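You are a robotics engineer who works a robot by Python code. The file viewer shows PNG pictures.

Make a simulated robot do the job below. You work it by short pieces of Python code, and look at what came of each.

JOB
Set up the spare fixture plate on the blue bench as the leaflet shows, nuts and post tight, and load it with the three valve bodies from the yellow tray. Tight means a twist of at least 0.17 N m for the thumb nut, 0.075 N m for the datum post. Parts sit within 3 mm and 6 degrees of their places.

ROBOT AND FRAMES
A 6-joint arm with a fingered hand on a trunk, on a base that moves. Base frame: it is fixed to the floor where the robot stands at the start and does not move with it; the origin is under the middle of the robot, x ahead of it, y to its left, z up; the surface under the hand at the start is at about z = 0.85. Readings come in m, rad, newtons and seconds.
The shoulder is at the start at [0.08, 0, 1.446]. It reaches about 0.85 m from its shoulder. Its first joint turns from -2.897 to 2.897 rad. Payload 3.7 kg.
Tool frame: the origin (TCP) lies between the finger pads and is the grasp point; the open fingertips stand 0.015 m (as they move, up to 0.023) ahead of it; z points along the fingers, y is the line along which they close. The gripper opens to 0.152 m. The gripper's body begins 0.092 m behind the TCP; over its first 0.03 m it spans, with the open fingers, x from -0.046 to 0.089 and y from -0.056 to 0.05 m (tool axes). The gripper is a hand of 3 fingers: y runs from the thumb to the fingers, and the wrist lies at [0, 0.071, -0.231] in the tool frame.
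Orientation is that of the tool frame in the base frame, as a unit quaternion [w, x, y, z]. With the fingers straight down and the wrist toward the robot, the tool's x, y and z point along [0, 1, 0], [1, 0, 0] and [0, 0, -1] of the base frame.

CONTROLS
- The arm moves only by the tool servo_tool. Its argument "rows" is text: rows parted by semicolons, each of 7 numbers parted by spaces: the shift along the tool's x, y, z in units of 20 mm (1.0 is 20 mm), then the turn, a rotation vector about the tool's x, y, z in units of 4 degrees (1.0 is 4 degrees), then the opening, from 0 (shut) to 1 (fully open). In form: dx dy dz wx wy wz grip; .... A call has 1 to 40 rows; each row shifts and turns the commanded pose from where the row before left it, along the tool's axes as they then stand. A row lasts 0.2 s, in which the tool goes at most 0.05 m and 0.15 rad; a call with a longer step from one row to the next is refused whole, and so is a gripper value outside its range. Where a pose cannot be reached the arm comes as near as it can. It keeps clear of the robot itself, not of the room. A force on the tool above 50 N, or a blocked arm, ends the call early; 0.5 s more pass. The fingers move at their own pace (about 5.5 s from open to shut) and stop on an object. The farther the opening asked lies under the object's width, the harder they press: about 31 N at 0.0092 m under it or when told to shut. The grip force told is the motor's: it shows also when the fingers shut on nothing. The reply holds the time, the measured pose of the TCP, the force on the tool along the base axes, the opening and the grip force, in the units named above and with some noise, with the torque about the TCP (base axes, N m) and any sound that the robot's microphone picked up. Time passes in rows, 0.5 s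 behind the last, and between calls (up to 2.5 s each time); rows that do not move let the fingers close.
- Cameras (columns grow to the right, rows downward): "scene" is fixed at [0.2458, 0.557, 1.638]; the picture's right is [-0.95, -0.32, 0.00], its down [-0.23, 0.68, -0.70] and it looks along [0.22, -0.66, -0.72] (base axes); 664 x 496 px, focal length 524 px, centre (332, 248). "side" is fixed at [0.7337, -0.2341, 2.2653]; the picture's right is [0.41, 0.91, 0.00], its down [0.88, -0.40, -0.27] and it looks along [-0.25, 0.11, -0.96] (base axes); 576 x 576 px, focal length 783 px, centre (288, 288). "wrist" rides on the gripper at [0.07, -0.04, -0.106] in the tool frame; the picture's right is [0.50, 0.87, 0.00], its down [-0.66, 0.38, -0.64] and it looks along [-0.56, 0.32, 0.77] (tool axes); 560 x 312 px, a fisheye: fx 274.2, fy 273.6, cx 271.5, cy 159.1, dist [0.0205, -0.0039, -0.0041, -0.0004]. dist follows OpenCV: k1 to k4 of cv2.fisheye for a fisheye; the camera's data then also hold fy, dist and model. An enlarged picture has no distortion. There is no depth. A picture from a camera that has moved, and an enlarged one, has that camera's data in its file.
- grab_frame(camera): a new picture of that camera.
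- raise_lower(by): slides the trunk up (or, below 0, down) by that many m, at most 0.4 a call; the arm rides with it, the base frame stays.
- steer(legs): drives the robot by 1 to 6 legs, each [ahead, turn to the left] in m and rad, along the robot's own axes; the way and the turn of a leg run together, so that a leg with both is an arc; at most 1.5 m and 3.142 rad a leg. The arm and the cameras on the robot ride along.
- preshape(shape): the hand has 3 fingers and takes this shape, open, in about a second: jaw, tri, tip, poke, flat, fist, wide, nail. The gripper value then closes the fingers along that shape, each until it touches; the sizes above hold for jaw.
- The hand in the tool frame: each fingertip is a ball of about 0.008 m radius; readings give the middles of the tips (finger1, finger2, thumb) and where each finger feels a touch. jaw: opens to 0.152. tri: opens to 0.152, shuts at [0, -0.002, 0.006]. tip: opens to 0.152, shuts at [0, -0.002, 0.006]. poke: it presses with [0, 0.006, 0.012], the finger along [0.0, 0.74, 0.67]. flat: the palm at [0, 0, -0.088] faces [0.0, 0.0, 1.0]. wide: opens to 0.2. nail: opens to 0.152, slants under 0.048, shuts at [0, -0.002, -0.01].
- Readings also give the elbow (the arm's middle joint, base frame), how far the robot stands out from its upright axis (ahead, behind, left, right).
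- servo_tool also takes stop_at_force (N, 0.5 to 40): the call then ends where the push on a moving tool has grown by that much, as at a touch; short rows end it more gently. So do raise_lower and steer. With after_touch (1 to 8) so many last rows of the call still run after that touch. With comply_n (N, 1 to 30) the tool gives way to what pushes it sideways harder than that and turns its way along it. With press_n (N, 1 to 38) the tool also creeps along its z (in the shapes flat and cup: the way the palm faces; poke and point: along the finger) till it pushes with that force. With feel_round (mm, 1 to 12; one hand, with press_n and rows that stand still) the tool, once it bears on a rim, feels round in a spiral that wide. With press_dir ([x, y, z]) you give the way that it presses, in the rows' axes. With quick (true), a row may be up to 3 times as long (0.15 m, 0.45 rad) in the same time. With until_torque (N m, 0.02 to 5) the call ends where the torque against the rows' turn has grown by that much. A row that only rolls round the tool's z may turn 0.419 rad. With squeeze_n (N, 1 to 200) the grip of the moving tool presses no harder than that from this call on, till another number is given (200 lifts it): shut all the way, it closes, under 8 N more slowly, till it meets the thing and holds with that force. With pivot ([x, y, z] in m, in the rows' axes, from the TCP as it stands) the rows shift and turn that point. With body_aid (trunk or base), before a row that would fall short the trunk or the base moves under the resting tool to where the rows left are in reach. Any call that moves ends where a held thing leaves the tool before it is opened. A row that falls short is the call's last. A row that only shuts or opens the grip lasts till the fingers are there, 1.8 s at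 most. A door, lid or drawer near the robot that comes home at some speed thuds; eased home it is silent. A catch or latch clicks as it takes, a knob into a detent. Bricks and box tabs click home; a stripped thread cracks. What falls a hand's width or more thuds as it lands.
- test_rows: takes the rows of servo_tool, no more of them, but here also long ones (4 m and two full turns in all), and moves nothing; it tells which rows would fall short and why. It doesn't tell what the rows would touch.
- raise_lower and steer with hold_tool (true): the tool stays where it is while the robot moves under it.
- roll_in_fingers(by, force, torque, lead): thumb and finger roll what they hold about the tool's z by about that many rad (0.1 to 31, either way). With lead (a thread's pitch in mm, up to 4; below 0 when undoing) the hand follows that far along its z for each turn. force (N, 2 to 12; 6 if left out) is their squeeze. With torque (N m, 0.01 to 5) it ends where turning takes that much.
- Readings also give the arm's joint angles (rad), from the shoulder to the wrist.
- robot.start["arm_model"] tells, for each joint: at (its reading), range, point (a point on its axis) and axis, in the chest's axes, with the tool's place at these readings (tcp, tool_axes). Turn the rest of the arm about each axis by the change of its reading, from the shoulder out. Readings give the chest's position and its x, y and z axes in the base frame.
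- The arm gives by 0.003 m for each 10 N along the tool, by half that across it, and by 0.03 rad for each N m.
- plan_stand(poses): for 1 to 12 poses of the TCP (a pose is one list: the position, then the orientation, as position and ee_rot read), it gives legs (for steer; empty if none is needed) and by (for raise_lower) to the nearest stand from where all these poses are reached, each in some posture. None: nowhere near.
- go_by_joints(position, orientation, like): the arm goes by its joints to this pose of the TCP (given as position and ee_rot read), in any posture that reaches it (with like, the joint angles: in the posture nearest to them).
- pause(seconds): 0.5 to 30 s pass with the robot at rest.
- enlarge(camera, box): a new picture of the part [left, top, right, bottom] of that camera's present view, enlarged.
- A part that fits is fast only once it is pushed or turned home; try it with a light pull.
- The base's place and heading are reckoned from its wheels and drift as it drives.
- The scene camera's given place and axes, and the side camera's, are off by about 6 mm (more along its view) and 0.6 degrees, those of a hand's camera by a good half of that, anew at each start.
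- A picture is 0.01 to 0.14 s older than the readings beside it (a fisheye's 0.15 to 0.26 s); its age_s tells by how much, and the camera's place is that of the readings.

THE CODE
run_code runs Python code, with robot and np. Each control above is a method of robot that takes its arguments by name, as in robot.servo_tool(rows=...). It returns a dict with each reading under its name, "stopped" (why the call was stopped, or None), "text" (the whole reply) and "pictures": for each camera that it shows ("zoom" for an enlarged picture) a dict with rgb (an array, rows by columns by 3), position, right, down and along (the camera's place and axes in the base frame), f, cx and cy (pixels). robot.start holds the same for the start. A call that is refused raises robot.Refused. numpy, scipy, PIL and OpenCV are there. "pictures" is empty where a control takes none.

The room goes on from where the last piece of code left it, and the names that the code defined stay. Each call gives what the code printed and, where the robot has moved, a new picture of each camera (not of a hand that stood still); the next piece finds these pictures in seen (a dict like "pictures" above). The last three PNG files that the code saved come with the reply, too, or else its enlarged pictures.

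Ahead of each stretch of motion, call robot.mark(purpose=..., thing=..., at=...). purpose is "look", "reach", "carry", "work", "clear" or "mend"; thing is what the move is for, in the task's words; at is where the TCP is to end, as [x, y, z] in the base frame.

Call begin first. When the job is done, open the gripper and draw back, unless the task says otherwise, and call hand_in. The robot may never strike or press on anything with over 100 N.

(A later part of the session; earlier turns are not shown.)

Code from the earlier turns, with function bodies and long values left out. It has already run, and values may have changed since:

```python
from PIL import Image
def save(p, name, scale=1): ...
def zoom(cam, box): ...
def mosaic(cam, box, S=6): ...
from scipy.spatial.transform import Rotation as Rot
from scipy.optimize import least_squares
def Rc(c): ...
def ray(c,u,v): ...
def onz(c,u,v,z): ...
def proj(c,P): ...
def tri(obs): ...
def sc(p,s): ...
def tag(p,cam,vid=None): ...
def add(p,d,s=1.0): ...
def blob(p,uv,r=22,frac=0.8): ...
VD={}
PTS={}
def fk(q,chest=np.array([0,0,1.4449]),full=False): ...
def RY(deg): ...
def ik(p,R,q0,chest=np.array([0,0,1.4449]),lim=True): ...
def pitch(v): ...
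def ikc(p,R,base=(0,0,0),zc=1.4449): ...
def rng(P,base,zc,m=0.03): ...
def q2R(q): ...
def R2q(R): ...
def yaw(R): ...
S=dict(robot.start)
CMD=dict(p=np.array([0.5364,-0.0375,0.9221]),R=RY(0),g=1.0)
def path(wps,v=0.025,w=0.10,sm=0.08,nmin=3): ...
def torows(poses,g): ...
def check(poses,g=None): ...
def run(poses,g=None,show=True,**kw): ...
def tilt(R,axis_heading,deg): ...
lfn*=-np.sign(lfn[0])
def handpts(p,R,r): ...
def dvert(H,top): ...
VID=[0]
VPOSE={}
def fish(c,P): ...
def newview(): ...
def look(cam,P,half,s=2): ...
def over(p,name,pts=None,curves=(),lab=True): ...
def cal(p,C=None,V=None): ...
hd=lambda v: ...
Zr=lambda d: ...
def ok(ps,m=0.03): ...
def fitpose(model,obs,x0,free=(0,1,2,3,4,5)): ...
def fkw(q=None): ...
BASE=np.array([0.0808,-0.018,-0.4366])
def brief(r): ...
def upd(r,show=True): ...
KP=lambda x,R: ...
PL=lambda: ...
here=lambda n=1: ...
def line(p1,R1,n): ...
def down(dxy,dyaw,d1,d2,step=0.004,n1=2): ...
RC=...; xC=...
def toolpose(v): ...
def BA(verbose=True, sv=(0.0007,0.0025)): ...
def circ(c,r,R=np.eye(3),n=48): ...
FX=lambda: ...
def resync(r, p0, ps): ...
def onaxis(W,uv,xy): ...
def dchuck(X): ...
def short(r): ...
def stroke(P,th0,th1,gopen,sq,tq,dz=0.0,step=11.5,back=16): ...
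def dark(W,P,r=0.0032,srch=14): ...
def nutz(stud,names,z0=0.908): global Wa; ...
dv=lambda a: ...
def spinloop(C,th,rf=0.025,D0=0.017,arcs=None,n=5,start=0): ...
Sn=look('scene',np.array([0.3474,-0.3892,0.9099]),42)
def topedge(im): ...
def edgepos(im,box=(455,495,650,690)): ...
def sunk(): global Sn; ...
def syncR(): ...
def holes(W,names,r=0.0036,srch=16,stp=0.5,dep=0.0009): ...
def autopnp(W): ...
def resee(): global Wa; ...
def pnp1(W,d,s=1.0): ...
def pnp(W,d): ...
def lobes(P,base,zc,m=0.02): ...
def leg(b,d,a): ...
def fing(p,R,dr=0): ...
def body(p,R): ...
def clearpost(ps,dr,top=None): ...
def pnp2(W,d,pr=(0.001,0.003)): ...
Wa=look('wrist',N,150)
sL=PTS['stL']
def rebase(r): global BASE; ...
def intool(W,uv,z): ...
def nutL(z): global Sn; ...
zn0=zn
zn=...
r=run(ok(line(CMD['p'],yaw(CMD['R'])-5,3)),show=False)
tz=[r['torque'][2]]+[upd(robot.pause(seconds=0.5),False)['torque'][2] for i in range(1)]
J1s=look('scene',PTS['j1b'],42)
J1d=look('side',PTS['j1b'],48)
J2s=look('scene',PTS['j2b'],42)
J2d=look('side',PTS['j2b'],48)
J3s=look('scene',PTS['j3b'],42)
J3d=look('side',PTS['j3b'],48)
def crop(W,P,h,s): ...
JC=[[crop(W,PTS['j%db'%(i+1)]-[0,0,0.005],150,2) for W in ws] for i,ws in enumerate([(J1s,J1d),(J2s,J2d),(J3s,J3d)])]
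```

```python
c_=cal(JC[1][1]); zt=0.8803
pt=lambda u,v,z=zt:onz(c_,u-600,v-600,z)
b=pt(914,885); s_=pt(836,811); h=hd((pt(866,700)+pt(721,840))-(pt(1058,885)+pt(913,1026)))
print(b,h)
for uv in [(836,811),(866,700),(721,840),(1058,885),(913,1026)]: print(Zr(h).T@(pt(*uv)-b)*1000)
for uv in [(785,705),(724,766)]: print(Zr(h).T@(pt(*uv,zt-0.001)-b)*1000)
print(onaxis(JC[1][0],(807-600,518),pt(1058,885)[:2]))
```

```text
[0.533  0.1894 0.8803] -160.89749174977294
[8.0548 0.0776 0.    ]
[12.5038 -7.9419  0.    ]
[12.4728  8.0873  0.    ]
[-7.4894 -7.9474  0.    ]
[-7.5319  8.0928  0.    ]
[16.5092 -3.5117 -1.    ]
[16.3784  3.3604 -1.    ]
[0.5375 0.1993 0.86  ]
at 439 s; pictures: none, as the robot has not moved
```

```python
JM=dict(b=np.array([0,0,0.]),s=np.array([0.00805,0,0]),fr=np.array([.0125,-.008,0]),fl=np.array([.0125,.008,0]),br=np.array([-.0075,-.008,0]),bl=np.array([-.0075,.008,0]))
for k in ('fr','fl','br','bl'): JM[k+'0']=JM[k]-[0,0,0.0202]
off=lambda d,i,k:{n:(u-600*i,v-600*k) for n,(u,v) in d.items()}
JP=[]
for i,(a,b_,h0) in enumerate([(dict(b=(295,261),s=(402,244),fl=(476,322),fr=(449,149),bl=(207,366),br=(183,191)),dict(b=(310,889),s=(221,828),fr=(231,710),fl=(111,878),br=(453,864),bl=(333,1032)),209),
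  (dict(b=(891,263),s=(1009,262),fl=(1066,368),fr=(1090,157),bl=(768,372),br=(795,161)),dict(b=(914,885),s=(836,811),fr=(866,700),fl=(721,840),br=(1058,885),bl=(913,1026)),199),
  (dict(b=(1493,267),s=(1381,220),fl=(1257,311),fr=(1382,84),bl=(1541,427),br=(1660,196)),dict(b=(1518,881),s=(1562,974),fr=(1492,1062),fl=(1681,992),br=(1383,830),bl=(1572,760)),-3)]):
    if i<2: a=dict(a,fl=a['fr'],fr=a['fl'],bl=a['br'],br=a['bl'])
    JP.append(fitpose(JM,[(JC[i][0],off(a,i,0)),(JC[i][1],off(b_,i,1))],np.r_[PTS['j%db'%(i+1)],h0,0,0],free=(0,1,2,3))[0])
sites=dict(j1=([0.5246,0.0726,0.881],89.5),j1up=([0.5246,0.0726,0.93],89.5),j2=([0.533,0.189,0.881],199.3),j3=([0.477,0.269,0.881],117),jF=([0.384,-0.328,0.985],49.5),jL=([0.352,-0.30,0.985],49.5),jR=([0.344,-0.342,0.985],49.5),
 post=([0.547,0.24,0.97],150),postT=([0.417,-0.457,1.0],70),nest=([0.662,-0.293,0.872],59),nestT=([0.409,-0.197,0.91],139),v1=([0.347,-0.037,0.93],100),vT=([0.38,-0.192,0.97],100))
for d in (0.135,0.15,0.165):
    b=leg(BASE,d,0); print(d,b)
    for n,(P,t) in sites.items(): print('  ',n,t,[rng(P,b,zc) for zc in (1.4776,1.46,1.44,1.33,1.28)])
```

```text
pose [  0.5247   0.0725   0.8802 209.7127   0.       0.    ] res [-0.6  0.7  0.4  0.4 -0.1  0.  -0.9 -0.2 -0.8  0.4 -1.8 -0.8 -0.9  0.3 -0.6 -0.1 -0.2  0.7  0.9 -0.4 -1.9 -1.2 -0.5 -1.5]
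pose [  0.533    0.1894   0.8801 199.3264   0.       0.    ] res [ 0.4  1.   0.6  0.6 -3.   0.6 -3.3 -0.6  0.2  0.1 -0.9 -1.1 -0.9  0.2 -0.4 -0.2 -1.1 -0.1 -0.5 -0.1 -0.4 -0.7  0.2 -0.9]
pose [ 0.477   0.269   0.8801 -3.2892  0.      0.    ] res [-0.1  0.7 -1.2  1.6 -1.4 -0.6 -3.2 -0.5 -2.7 -0.4 -1.5  0.6 -1.3 -0.2 -1.4 -0.3 -1.7 -1.3 -1.4 -2.2 -1.5 -0.4 -1.8 -0.8]
0.135 [ 0.0816 -0.0171 -0.4392]
   j1 89.5 [(50, 192), (70, 190), (82, 190), (116, 188), (132, 186)]
   j1up 89.5 [(88, 190), (94, 190), (100, 190), (130, 186), (150, 184)]
   j2 199.3 [(96, 206), (84, 204), (64, 204), (120, 202), (134, 200)]
   j3 117 [(116, 218), (102, 218), (86, 216), (132, 214), (144, 214)]
   jF 49.5 [(41, 121), (45, 119), (51, 119), (95, 115), None]
   jL 49.5 [(44, 120), (48, 118), (54, 118), (112, 112), None]
   jR 49.5 [(35, 113), (41, 113), (45, 113), (93, 107), None]
   post 150 [(84, 208), (72, 208), (104, 208), (138, 204), (152, 202)]
   postT 70 [(8, 114), (18, 114), (24, 112), (54, 110), (72, 108)]
   nest 59 [None, None, (124, 148), (70, 146), (54, 144)]
   nestT 139 [(46, 142), (52, 142), (58, 142), (90, 140), (114, 136)]
   v1 100 [(94, 178), (98, 178), (104, 178), None, None]
   vT 100 [(64, 140), (68, 140), (74, 138), None, None]
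0.15 [ 0.0952 -0.0235 -0.4392]
   j1 89.5 [(64, 192), (76, 192), (86, 192), (120, 190), (134, 188)]
   j1up 89.5 [(92, 192), (98, 192), (104, 192), (134, 188), (154, 186)]
   j2 199.3 [(90, 206), (74, 206), (44, 206), (124, 204), (136, 202)]
   j3 117 [(112, 220), (98, 220), (80, 218), (134, 216), (148, 214)]
   jF 49.5 [(42, 120), (46, 118), (52, 118), (98, 114), None]
   jL 49.5 [(43, 119), (49, 117), (55, 117), None, None]
   jR 49.5 [(35, 113), (41, 113), (45, 111), (97, 107), None]
   post 150 [(76, 210), (60, 208), (108, 208), (142, 206), (156, 204)]
   postT 70 [(15, 113), (21, 113), (27, 111), (57, 109), (77, 107)]
   nest 59 [None, (122, 148), (106, 148), (56, 146), (42, 144)]
   nestT 139 [(47, 143), (53, 143), (59, 143), (91, 139), (115, 123)]
   v1 100 [(96, 180), (102, 180), (106, 180), None, None]
   vT 100 [(65, 139), (69, 139), (75, 139), None, None]
0.165 [ 0.1087 -0.0299 -0.4392]
   j1 89.5 [(71, 195), (81, 195), (91, 193), (123, 191), (137, 189)]
   j1up 89.5 [(95, 193), (101, 193), (107, 193), (137, 189), (159, 187)]
   j2 199.3 [(83, 209), (65, 209), (67, 207), (127, 205), (141, 203)]
   j3 117 [(110, 222), (96, 220), (74, 220), (138, 218), (150, 216)]
   jF 49.5 [(41, 119), (47, 117), (51, 117), (103, 111), None]
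   jL 49.5 [(43, 117), (49, 117), (55, 117), None, None]
   jR 49.5 [(36, 112), (40, 110), (46, 110), (102, 104), None]
   post 150 [(67, 211), (103, 211), (113, 211), (145, 207), (159, 205)]
   postT 70 [(18, 112), (24, 112), (30, 110), (60, 108), (84, 104)]
   nest 59 [(120, 148), (106, 148), (92, 148), (44, 146), (26, 144)]
   nestT 139 [(49, 143), (53, 143), (59, 141), (91, 139), None]
   v1 100 [(99, 183), (105, 183), (111, 183), None, None]
   vT 100 [(65, 139), (69, 139), (75, 139), None, None]
at 439 s; pictures: none, as the robot has not moved
```

```python
robot.mark(purpose='clear',thing='thumb nut',at=[0.36,-0.22,0.98])
r=run(here(1),0.23,show=False)
CMD['p']=(np.array(r['position'])+fkw()[0])/2; syncR()
r=run(ok(path([(CMD['p']+[0,0.003,0.05],36),([0.35,-0.20,0.985],62)],v=0.02)),show=False)
def jgrasp(x,ahead=0.0005): return x[:3]+Zr(x[3])@[ahead,0,0]+[0,0,-0.001]
G=jgrasp(JP[0]); th=JP[0][3]-120
robot.mark(purpose='reach',thing='jaw',at=list(map(float,G)))
r=upd(robot.steer(legs=[[0.146,0]]),False); r=upd(robot.pause(seconds=0.5),False); rebase(r); brief(r)
p,R=resee(); print(VD[VID[0]])
ps=ok(path([([0.505,-0.06,0.995],108),(G+[0,-0.005,0.08],108),(G+[0,0,0.028],th+3)],v=0.025,sm=0.07))
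print(min(((fing(p,R,0.002)-PTS['lfBR'])@lfn).min() for p,R in ps+[(G,RY(th))]))
r=run(ps+[ps[-1]],0.22)
newview(); Wa=look('wrist',G,150); over(Wa,'a.png',PTS)
```

```text
base [ 0.0959 -0.0235 -0.4434]
{'t': 445.3, 'position': [0.484, -0.2645, 0.9856], 'wrist_force': [-0.5, -0.7, -1.4], 'mean force': [-0.5, 0.07, -0.19], 'torque': [-0.02, 0.02, -0.02], 'grip_width': 0.0359, 'grip_force': 0.0, 'fingertips': [[0.0219, 0.0125, 0.0058], [-0.0222, 0.0138, 0.0059], [-0.0001, -0.0257, 0.0062]]}
>> yaw 61.65 z [0.0034 0.0053] | cmd [ 0.4855 -0.2654  0.985 ] 61.76 | err mm [-1.5  0.9  0.6] fk [-0.4  0.2  2. ] chest z 1.479
  seen tool [ 0.4831 -0.2645  0.9863] [-0.003   0.0055] 61.9 vs cmd [-2.3  1.   1.3] res 0.5 7
[ 0.0002 -0.001  -0.0011  0.0073  0.0037 -0.0023]
0.08415983463650753
{'t': 449.8, 'position': [0.5238, 0.0727, 0.9092], 'wrist_force': [-0.1, 0.1, 0.6], 'torque': [-0.02, -0.02, 0.01], 'grip_width': 0.0328, 'grip_force': 0.1, 'fingertips': [[0.0212, 0.0118, 0.0057], [-0.0223, 0.0129, 0.0059], [0.0002, -0.0252, 0.0066]]}
>> yaw 92.52 z [0.004  0.0021] | cmd [0.5242 0.0722 0.9072] 92.71 | err mm [-0.4  0.5  2. ] fk [0.4 0.2 3.6] chest z 1.479
j1b (570,550) j1s (572,515) j2b (945,791) j2s (962,770) lfBL (731,1004) n1 (961,524)
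at 450 s; pictures: scene, wrist, side, a.png
```

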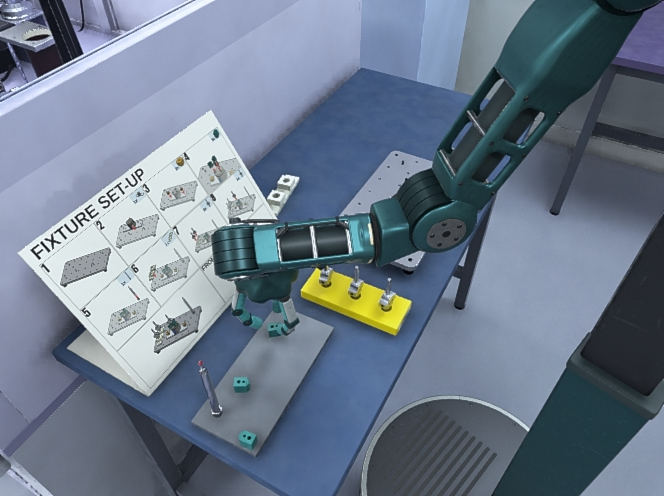

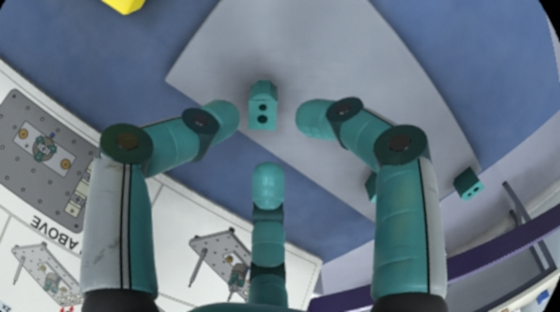

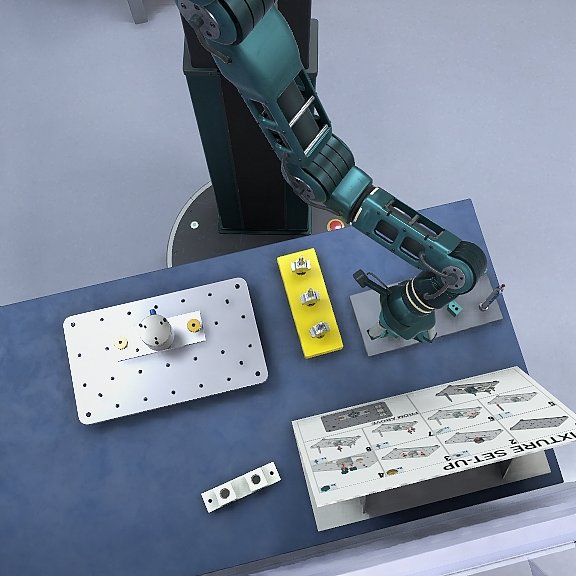

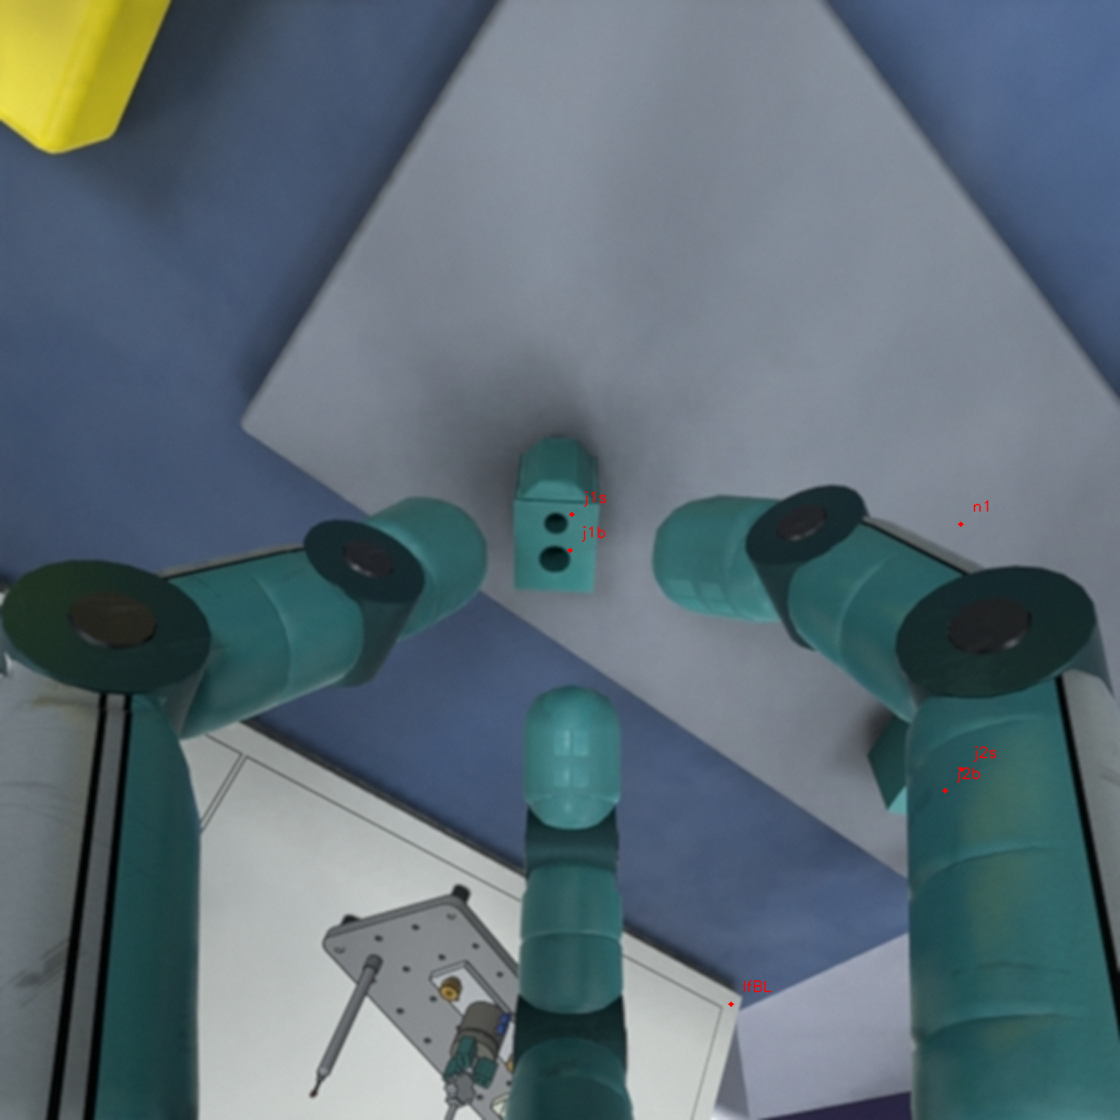

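```python
for i in range(3):
    for k in JM: PTS['J%d%s'%(i+1,k)]=JP[i][:3]+Zr(JP[i][3])@JM[k]
def pnpm(obs,pr=(0.003,0.003,0.001,0.004)):
    v=obs[0][0]['vid']; D=[({k:x for k,x in W.items() if k!='rgb'},np.array([PTS[n] for n in d]),np.array([d[n] for n in d],float)) for W,d in obs]; R_=Rc(obs[0][0])
    s=least_squares(lambda x:np.concatenate([(proj(cal(W,V={v:x}),P)-UV).ravel() for W,P,UV in D]+[R_.T@x[:3]/np.array(pr[:3]),x[3:]/pr[3]]),np.zeros(6),method='lm'); VD[v]=s.x
    p,R=toolpose(v); print('res',np.round(s.fun[:-6],1),'tool',p,R[:2,2],'%.1f'%yaw(R),'vs cmd',np.round((p-CMD['p'])*1000,1),'vs reading',np.round((p-S['position'])*1000,1)); return p,R
o1=(Wa,dict(J1b=(555,559),J1s=(556,523),J1fl=(514,501),J1fr=(599,504),J1bl=(515,590),J1br=(594,593),lfBL=(722,1006)))
p,R=pnpm([o1])
Wb=look('wrist',PTS['J3b'],40); uv=dark(Wb,PTS['J3b'],srch=30)
p,R=pnpm([o1,(sc(Wb,0.35),dict(J3b=uv*0.35))]); over(Wb,'b.png',{k:PTS[k] for k in PTS if k[:2]=='J3'},lab=False)
assert np.linalg.norm(p-CMD['p'])<0.008
CMD['p']=p.copy(); CMD['R']=Rot.from_matrix([R,q2R(S['ee_rot'])]).mean().as_matrix()
ps=ok(path([(G+[0,0,0.018],th),(G,th)],v=0.008))
r=run(ps+[ps[-1]],0.2)
newview(); Wa=look('wrist',G,90); over(Wa,'a.png',{k:PTS[k] for k in PTS if k[:2]=='J1'},lab=False)
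Sa=look('scene',G,42); over(Sa,'c.png',{k:PTS[k] for k in PTS if k[:2]=='J1'},lab=False)
```

```text
res [-0.   0.4  0.3  0.5  0.4 -0.4  0.5  0.5 -0.4 -0.8 -1.  -0.4  0.4  0.2] tool [0.5213 0.074  0.9093] [0.0045 0.0065] 92.7 vs cmd [-2.9  1.8  2.1] vs reading [-2.5  1.3  0.1]
res [-0.   0.5  0.3  0.5  0.5 -0.4  0.6  0.7 -0.5 -0.9 -1.1 -0.3 -0.1  0.4  0.2 -0.6] tool [0.5212 0.0741 0.9094] [0.0062 0.0042] 92.7 vs cmd [-3.   1.8  2.2] vs reading [-2.6  1.4  0.2]
{'t': 451.6, 'position': [0.526, 0.0717, 0.8801], 'wrist_force': [0.2, -1.0, 0.6], 'torque': [-0.01, -0.01, 0.0], 'grip_width': 0.0296, 'grip_force': 0.1, 'fingertips': [[0.02, 0.0113, 0.0071], [-0.0199, 0.01, 0.0063], [0.0008, -0.0234, 0.0063]]}
>> yaw 89.54 z [-0.004  0.   ] | cmd [0.5242 0.0722 0.8792] 89.71 | err mm [ 1.8 -0.5  0.9] fk [ 2.3 -1.6  1.8] chest z 1.479
at 452 s; pictures: scene, wrist, side, b.png, a.png, c.png
```

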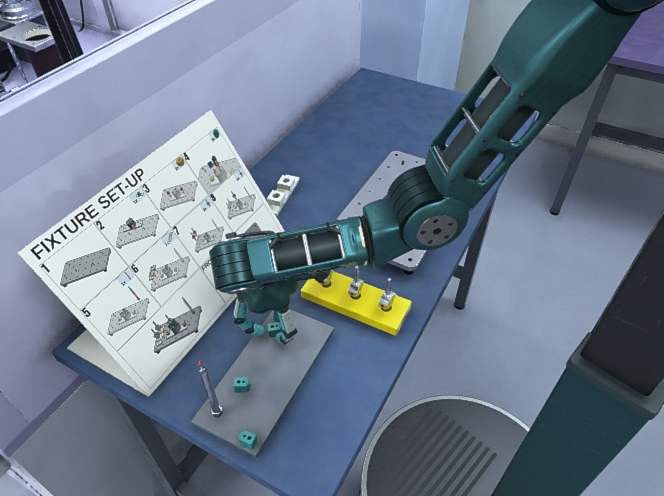

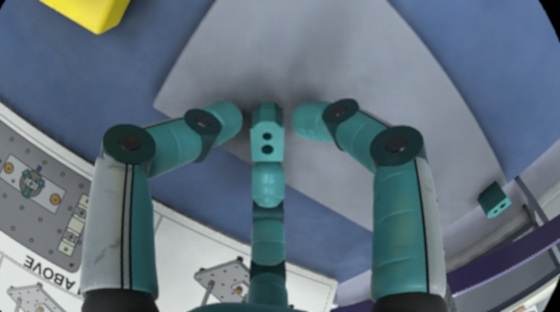

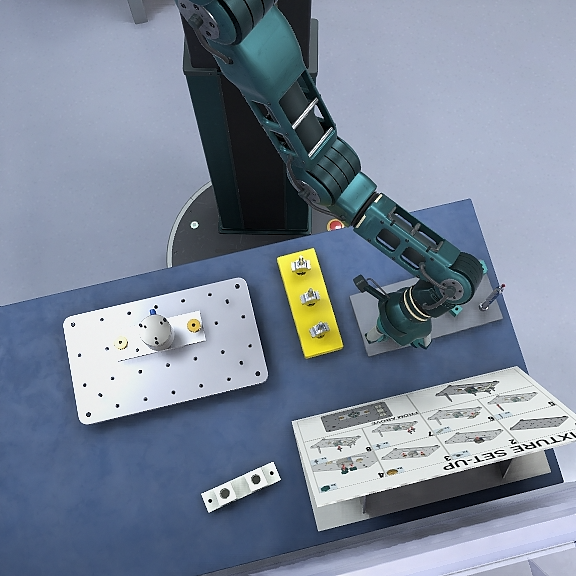

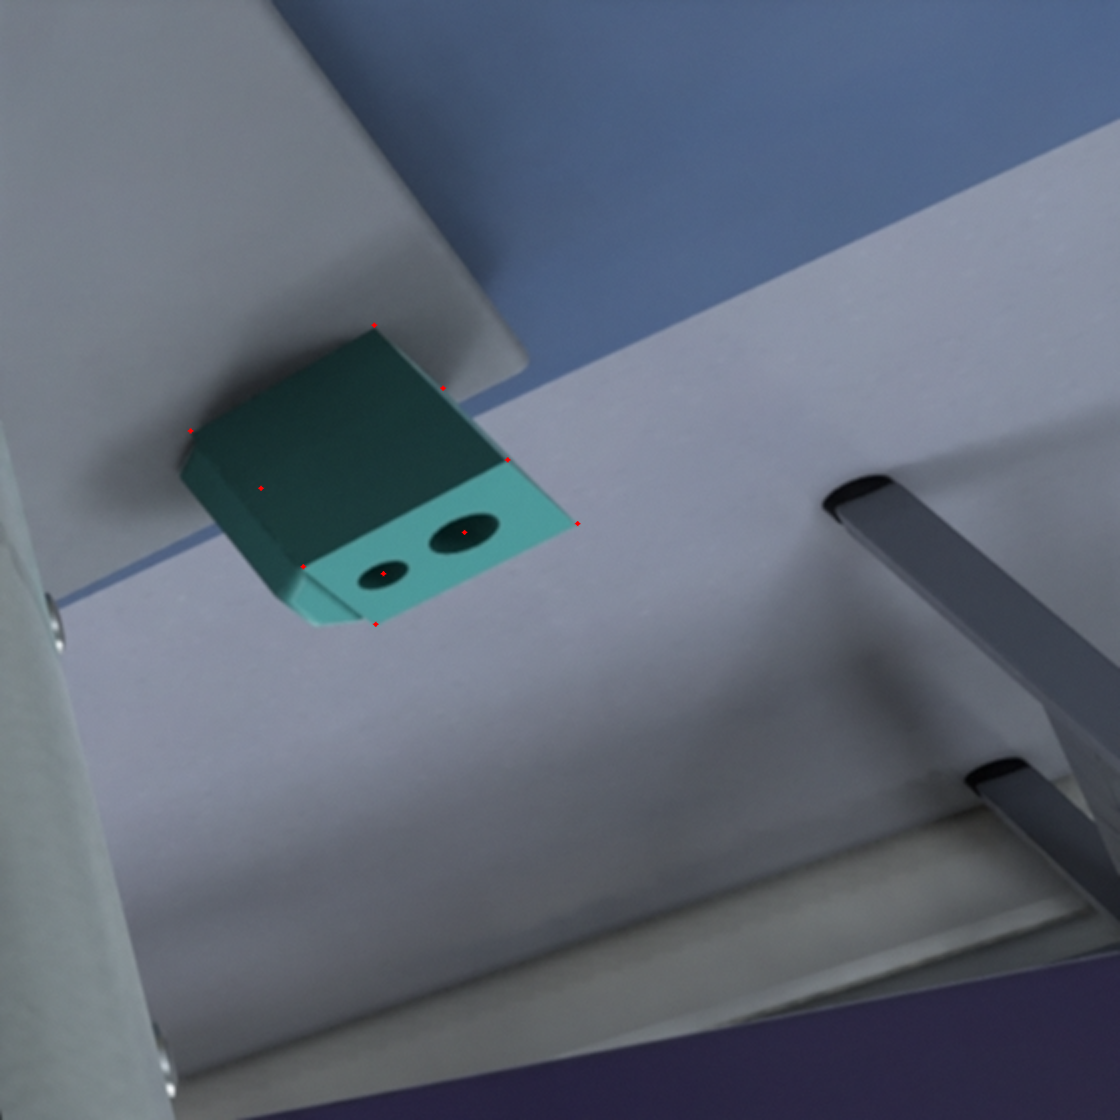

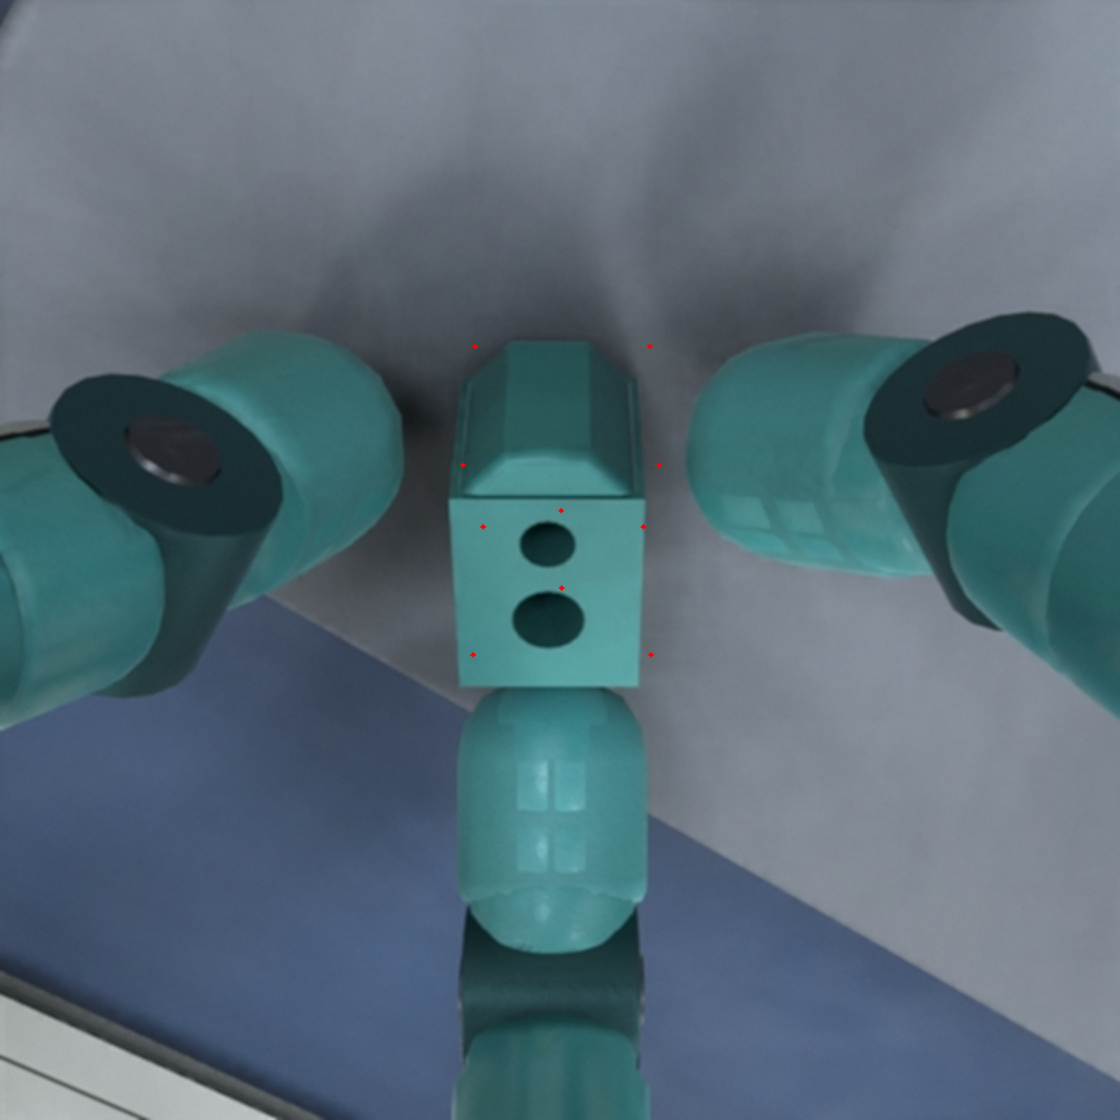

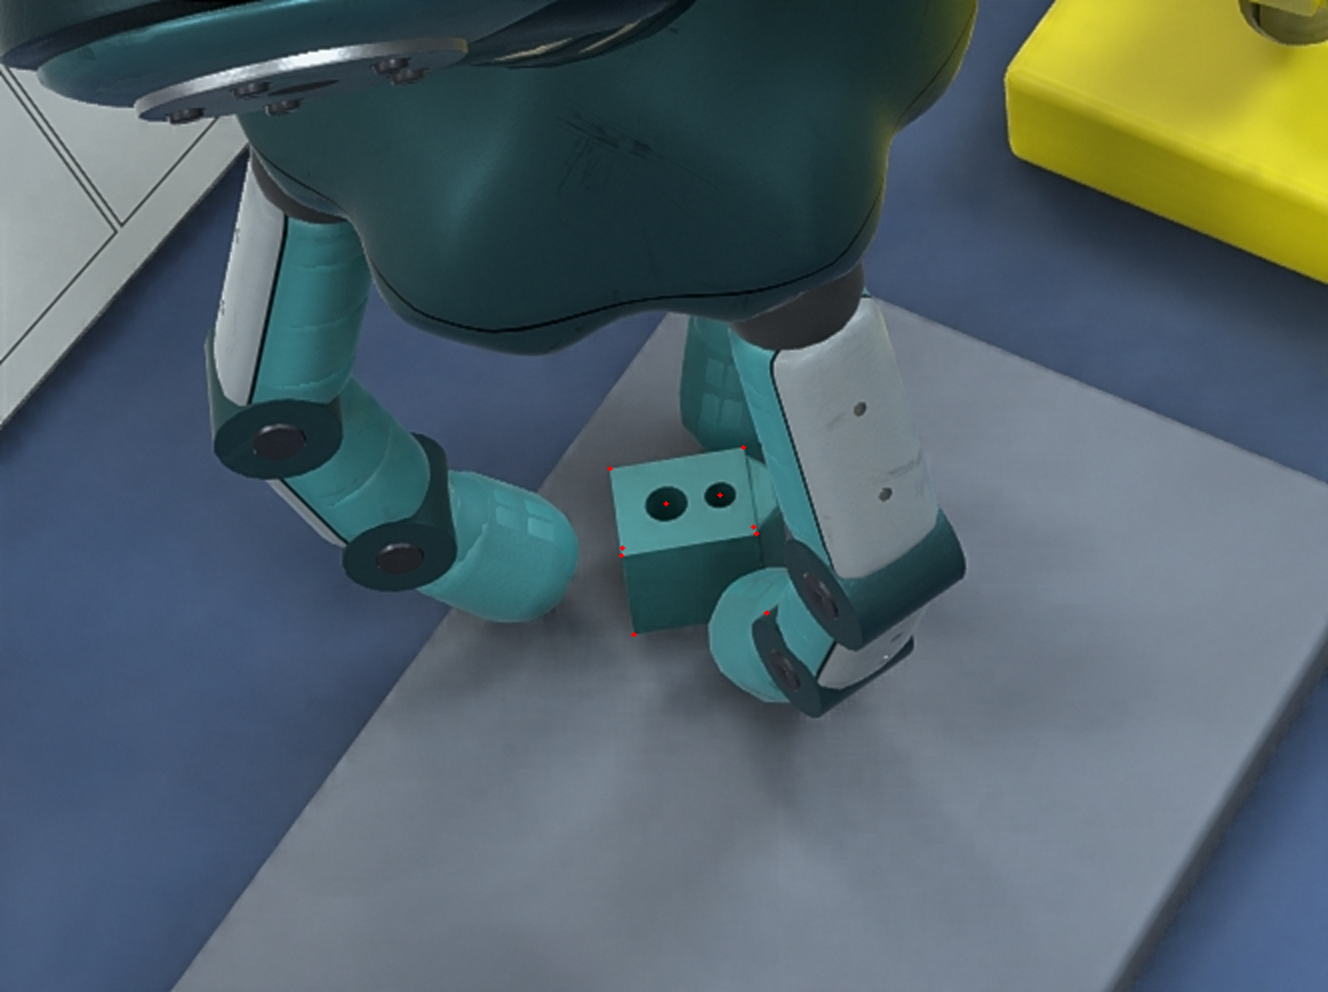

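```python
p,R=pnpm([(sc(Wa,0.5),{k:np.array(v)/2 for k,v in dict(J1b=(548,620),J1s=(548,544),J1fl=(449,499),J1fr=(645,499),J1bl=(460,686),J1br=(638,685)).items()})])
def vd0(c):
    P=np.array(c['position']); R_=Rc(c); return np.r_[R_@(np.array([-2.25-4.8*P[1],-1.5+4.8*P[0],0])/1000),R_@[0,0,0.003]]
def newview():
    VID[0]+=1
    c=tag(robot.grab_frame(camera='wrist')['pictures']['wrist'],'wrist',VID[0]); VPOSE[VID[0]]=dict(cam={k:v for k,v in c.items() if k!='rgb'},S=dict(S),CMD=dict(CMD)); VD[VID[0]]=vd0(c); return c
r=run(here(3),0.0,squeeze_n=8)
newview(); Wa=look('wrist',G,90); save(Wa,'a.png')
Sa=look('scene',G,42); over(Sa,'c.png',{k:PTS[k] for k in PTS if k[:2]=='J1'},lab=False)
```

```text
res [ 0.2 -0.2 -0.3 -0.1  0.3  0.2 -0.4  0.2  0.4 -0.4 -0.1  0.1] tool [0.5239 0.072  0.8792] [-0.0015 -0.0005] 89.6 vs cmd [-0.3 -0.3  0.1] vs reading [-2.1  0.3 -0.9]
{'t': 453.5, 'position': [0.5259, 0.0717, 0.8805], 'wrist_force': [0.2, -0.1, 1.0], 'mean force': [-0.04, -0.01, 0.53], 'torque': [0.01, 0.01, 0.03], 'grip_width': 0.0133, 'grip_force': 6.8, 'fingertips': [[0.0129, 0.008, 0.0071], [-0.0111, 0.0064, 0.0057], [-0.0003, -0.0175, 0.0066]], 'touch': [[0.01, 0.0025, 0.007], [-0.0046, 0.0024, 0.0065], [0.0027, -0.0123, 0.005]]}
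>> yaw 89.54 z [-0.004  0.   ] | cmd [0.5242 0.0722 0.8792] 89.71 | err mm [ 1.7 -0.5  1.3] fk [ 2.3 -1.6  0.4] chest z 1.4776
at 454 s; pictures: scene, wrist, side, a.png, c.png
```

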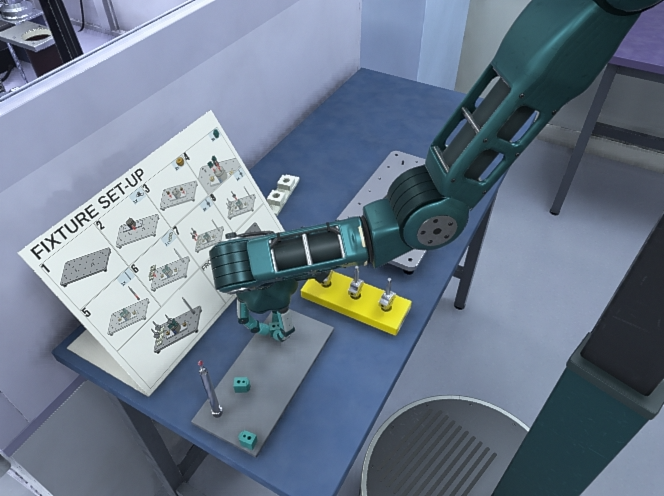

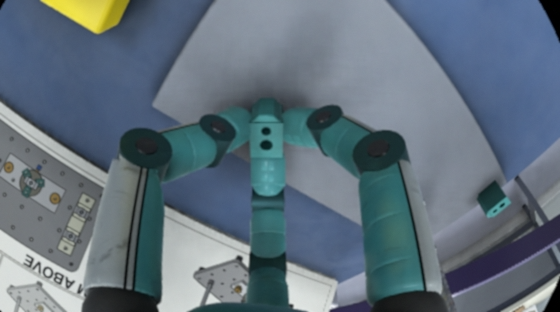

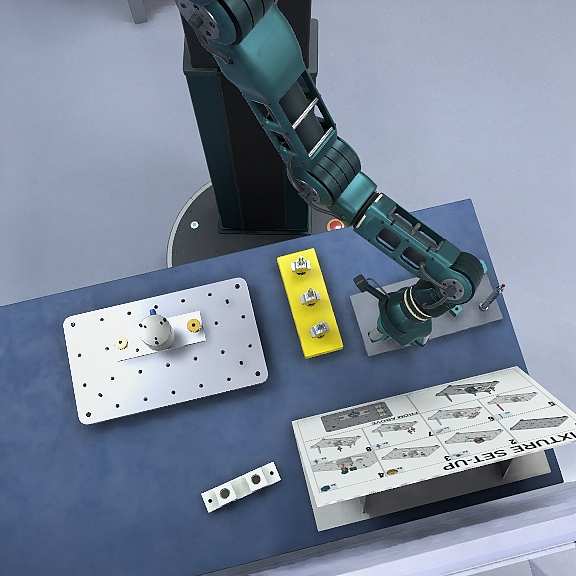

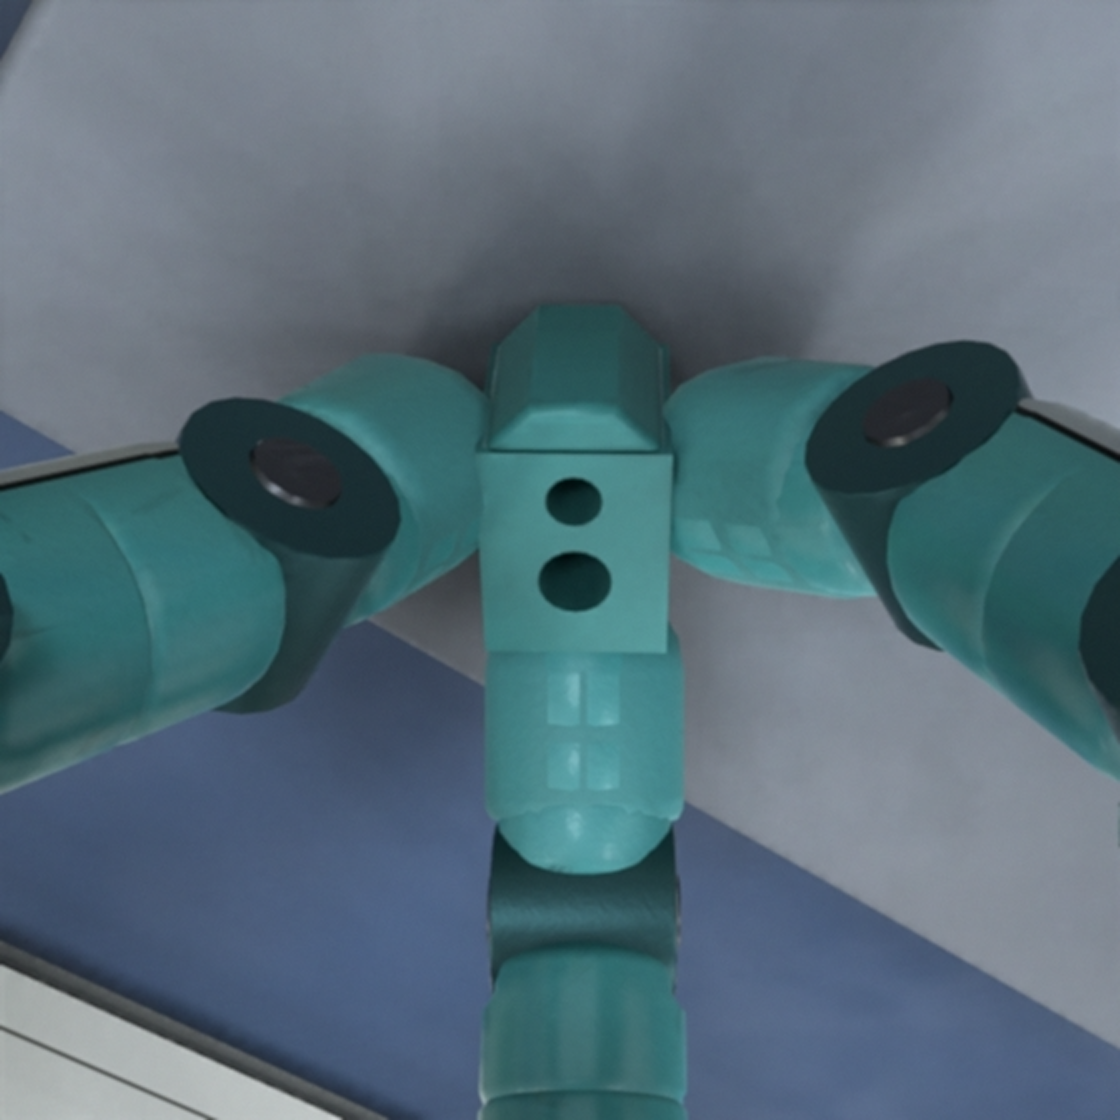

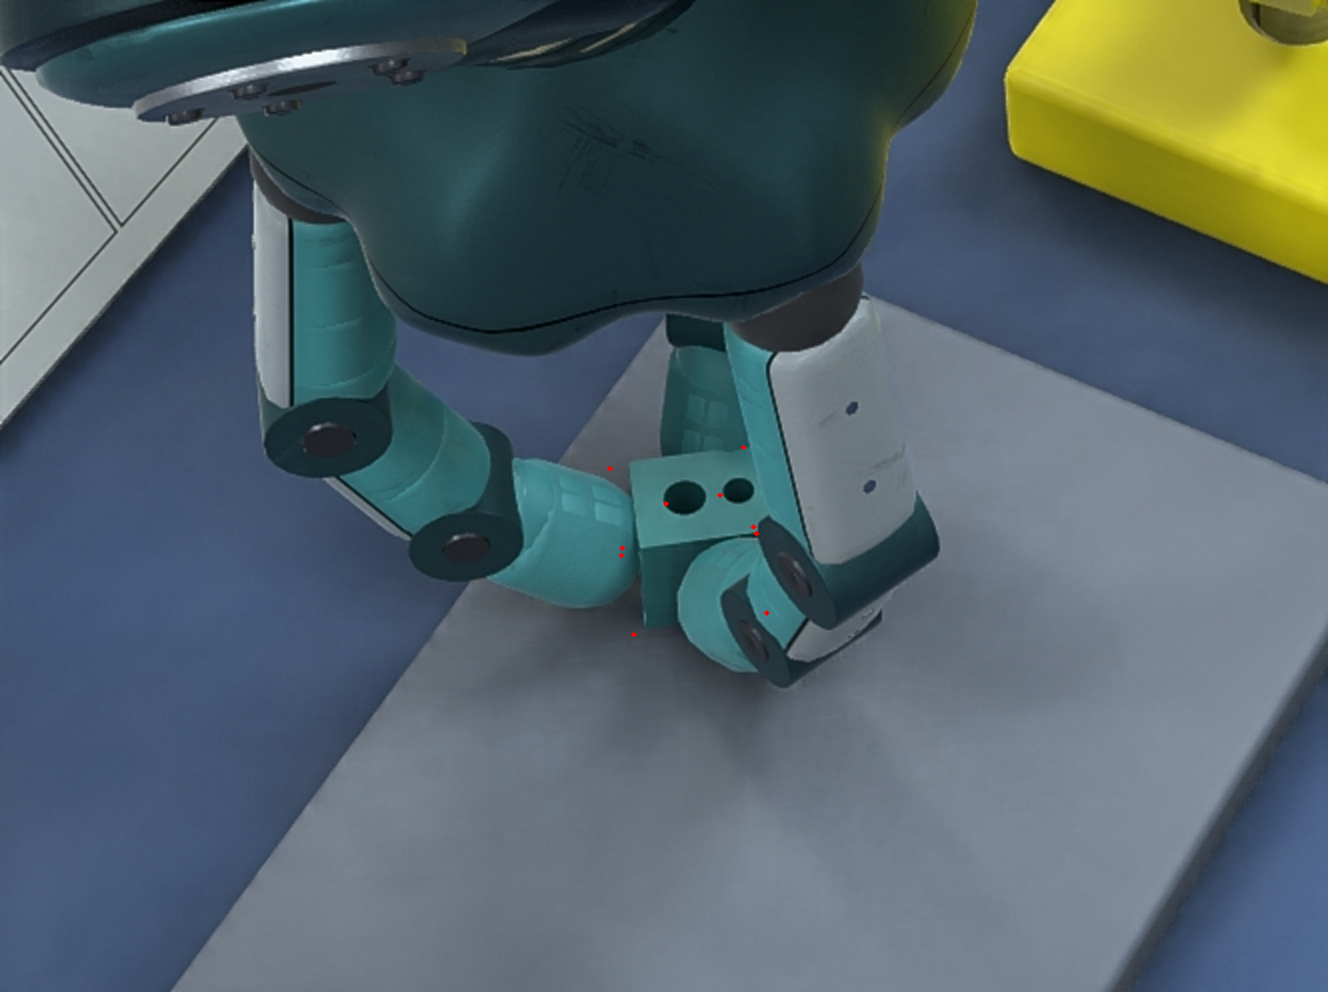

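```python
def jawtool(W,d,ztop,sz=0.0005):
    # jaw pose in the tool frame from the wrist picture
    p,R=toolpose(W['vid']); c=cal({k:x for k,x in W.items() if k!='rgb'}); UV=np.array([d[k] for k in d],float); M=np.array([JM[k] for k in d])
    b=intool(W,d['b'],ztop); s=intool(W,d['s'],ztop); h=hd(s-b)
    RR=lambda x:Rot.from_rotvec([x[4],x[5],0],degrees=True).as_matrix()@Zr(x[3])@np.diag([1,-1,-1])
    f=lambda x:np.r_[(proj(c,p+(x[:3]+M@RR(x).T)@R.T)-UV).ravel(),(x[2]-ztop)/sz]
    s=least_squares(f,np.r_[b,h,0,0],method='lm'); print('jaw in tool',s.x,'res',np.round(s.fun,1)); return s.x[:3],RR(s.x)
jt,jR=jawtool(Wa,dict(b=(575,581),s=(574,501),fl=(477,452),fr=(672,455),bl=(487,649),br=(666,653)),-0.001)
K=KP(xC,RC)
robot.mark(purpose='carry',thing='jaw',at=[float(K['pFb'][0]),float(K['pFb'][1]),0.954])
ps=ok(path([(CMD['p']+[0,-0.002,0.025],93)],v=0.01))
r=run(ps)
newview(); Wa=look('wrist',CMD['p'],90); p,R=toolpose(VID[0])
JW=lambda p,R:{k:p+R@(jt+jR@JM[k]) for k in JM}
over(Wa,'a.png',JW(p,R),lab=False)
```

```text
jaw in tool [  0.0013  -0.0012  -0.0006 -30.0119  -3.1221  -1.7707] res [ 0.4  0.1  0.5 -0.3 -0.9 -0.1  0.2  0.3 -0.3  0.2  0.  -0.   0.7]
{'t': 454.8, 'position': [0.5263, 0.0684, 0.9047], 'wrist_force': [-0.5, 0.0, -0.3], 'torque': [0.0, 0.0, 0.0], 'grip_width': 0.0141, 'grip_force': 8.2, 'fingertips': [[0.0126, 0.0077, 0.0065], [-0.0095, 0.0069, 0.0049], [0.0002, -0.0159, 0.0061]], 'touch': [[0.0104, 0.0035, 0.005], [-0.0053, 0.0024, 0.0054], [0.0032, -0.0105, 0.0066]]}
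>> yaw 93.09 z [0. 0.] | cmd [0.5242 0.0702 0.9042] 93.00 | err mm [ 2.1 -1.8  0.5] fk [ 1.9 -2.2  0.1] chest z 1.4776
at 455 s; pictures: scene, wrist, side, a.png
```

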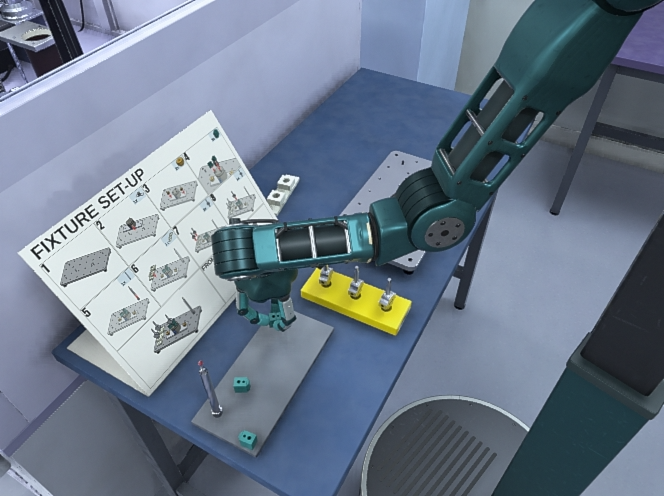

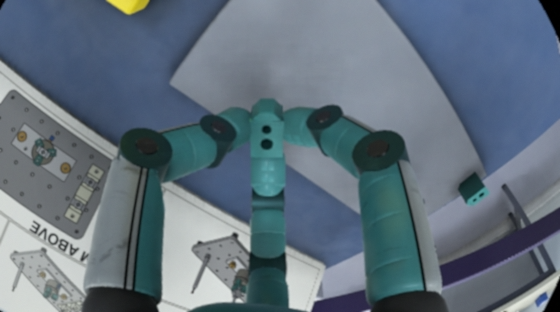

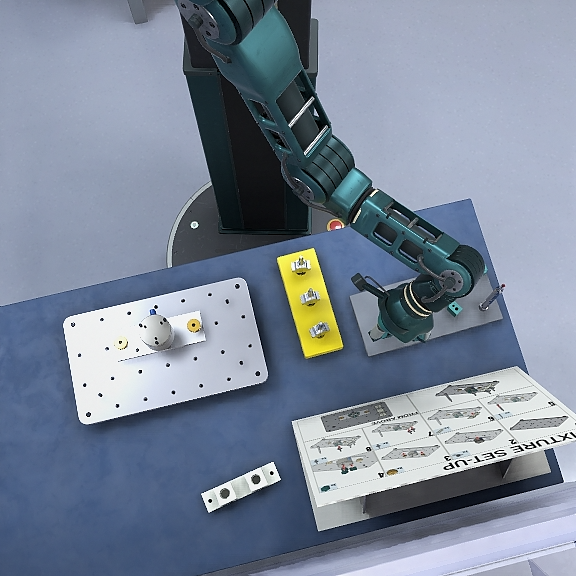

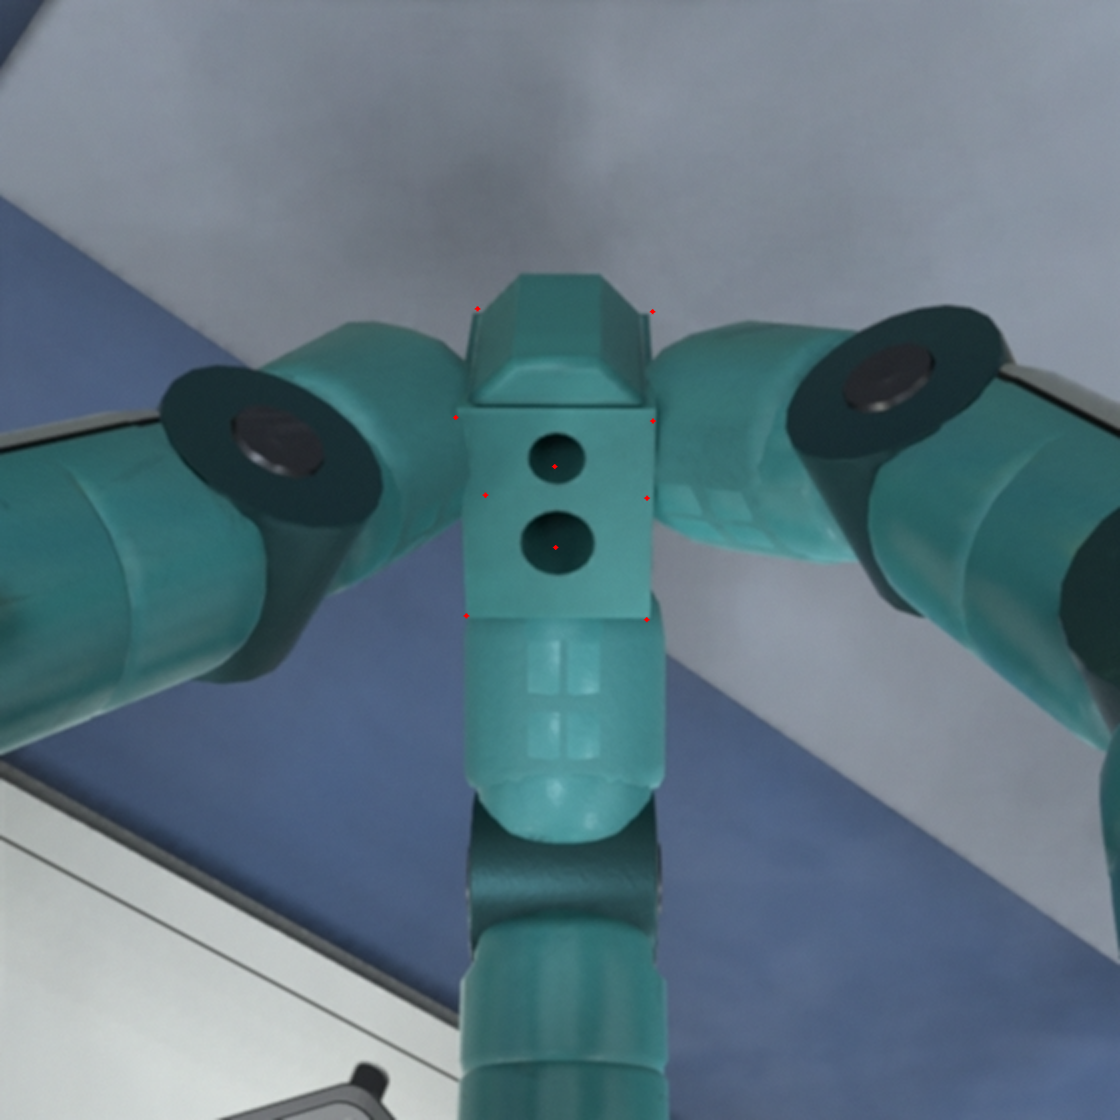

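```python
JM['nl0']=np.array([.0168,.0036,-0.0195]); JM['nr0']=np.array([.0168,-.0036,-0.0195])
jt,jR=jawtool(Wa,dict(b=(558,543),s=(557,458),fl=(458,408),fr=(655,409),bl=(466,618),br=(648,618),fl0=(474,314),fr0=(650,314)),-0.0005,0.001)
Wprev=Wa
r=upd(robot.pause(seconds=0.5))
newview(); Wa=look('wrist',CMD['p'],90); p,R=toolpose(VID[0]); over(Wa,'a.png',JW(p,R),lab=False)
Sa=look('scene',CMD['p'],42); over(Sa,'b.png',JW(p,R),lab=False)
```

```text
jaw in tool [  0.0023  -0.0016  -0.0014 -29.8612  -3.82    -5.791 ] res [-0.7  0.1 -0.2  0.1 -0.7 -0.1  0.6  0.3  0.5 -1.2  1.1  0.2  0.2 -0.4 -0.8  0.8 -0.9]
{'t': 455.3, 'position': [0.5266, 0.0686, 0.9047], 'wrist_force': [-0.1, 0.3, 0.7], 'mean force': [0.12, -0.09, 0.07], 'torque': [0.02, -0.02, 0.01], 'grip_width': 0.0138, 'grip_force': 8.2, 'fingertips': [[0.0126, 0.0077, 0.0065], [-0.0111, 0.0063, 0.0046], [0.0002, -0.0159, 0.0061]], 'touch': [[0.0095, 0.0021, 0.0061], [-0.0057, 0.0028, 0.0066], [0.0031, -0.0123, 0.0063]]}
>> yaw 92.98 z [0. 0.] | cmd [0.5242 0.0702 0.9042] 93.00 | err mm [ 2.4 -1.6  0.5] fk [ 2.1 -2.1  0.1] chest z 1.4776
at 455 s; pictures: scene, wrist, side, a.png, b.png
```

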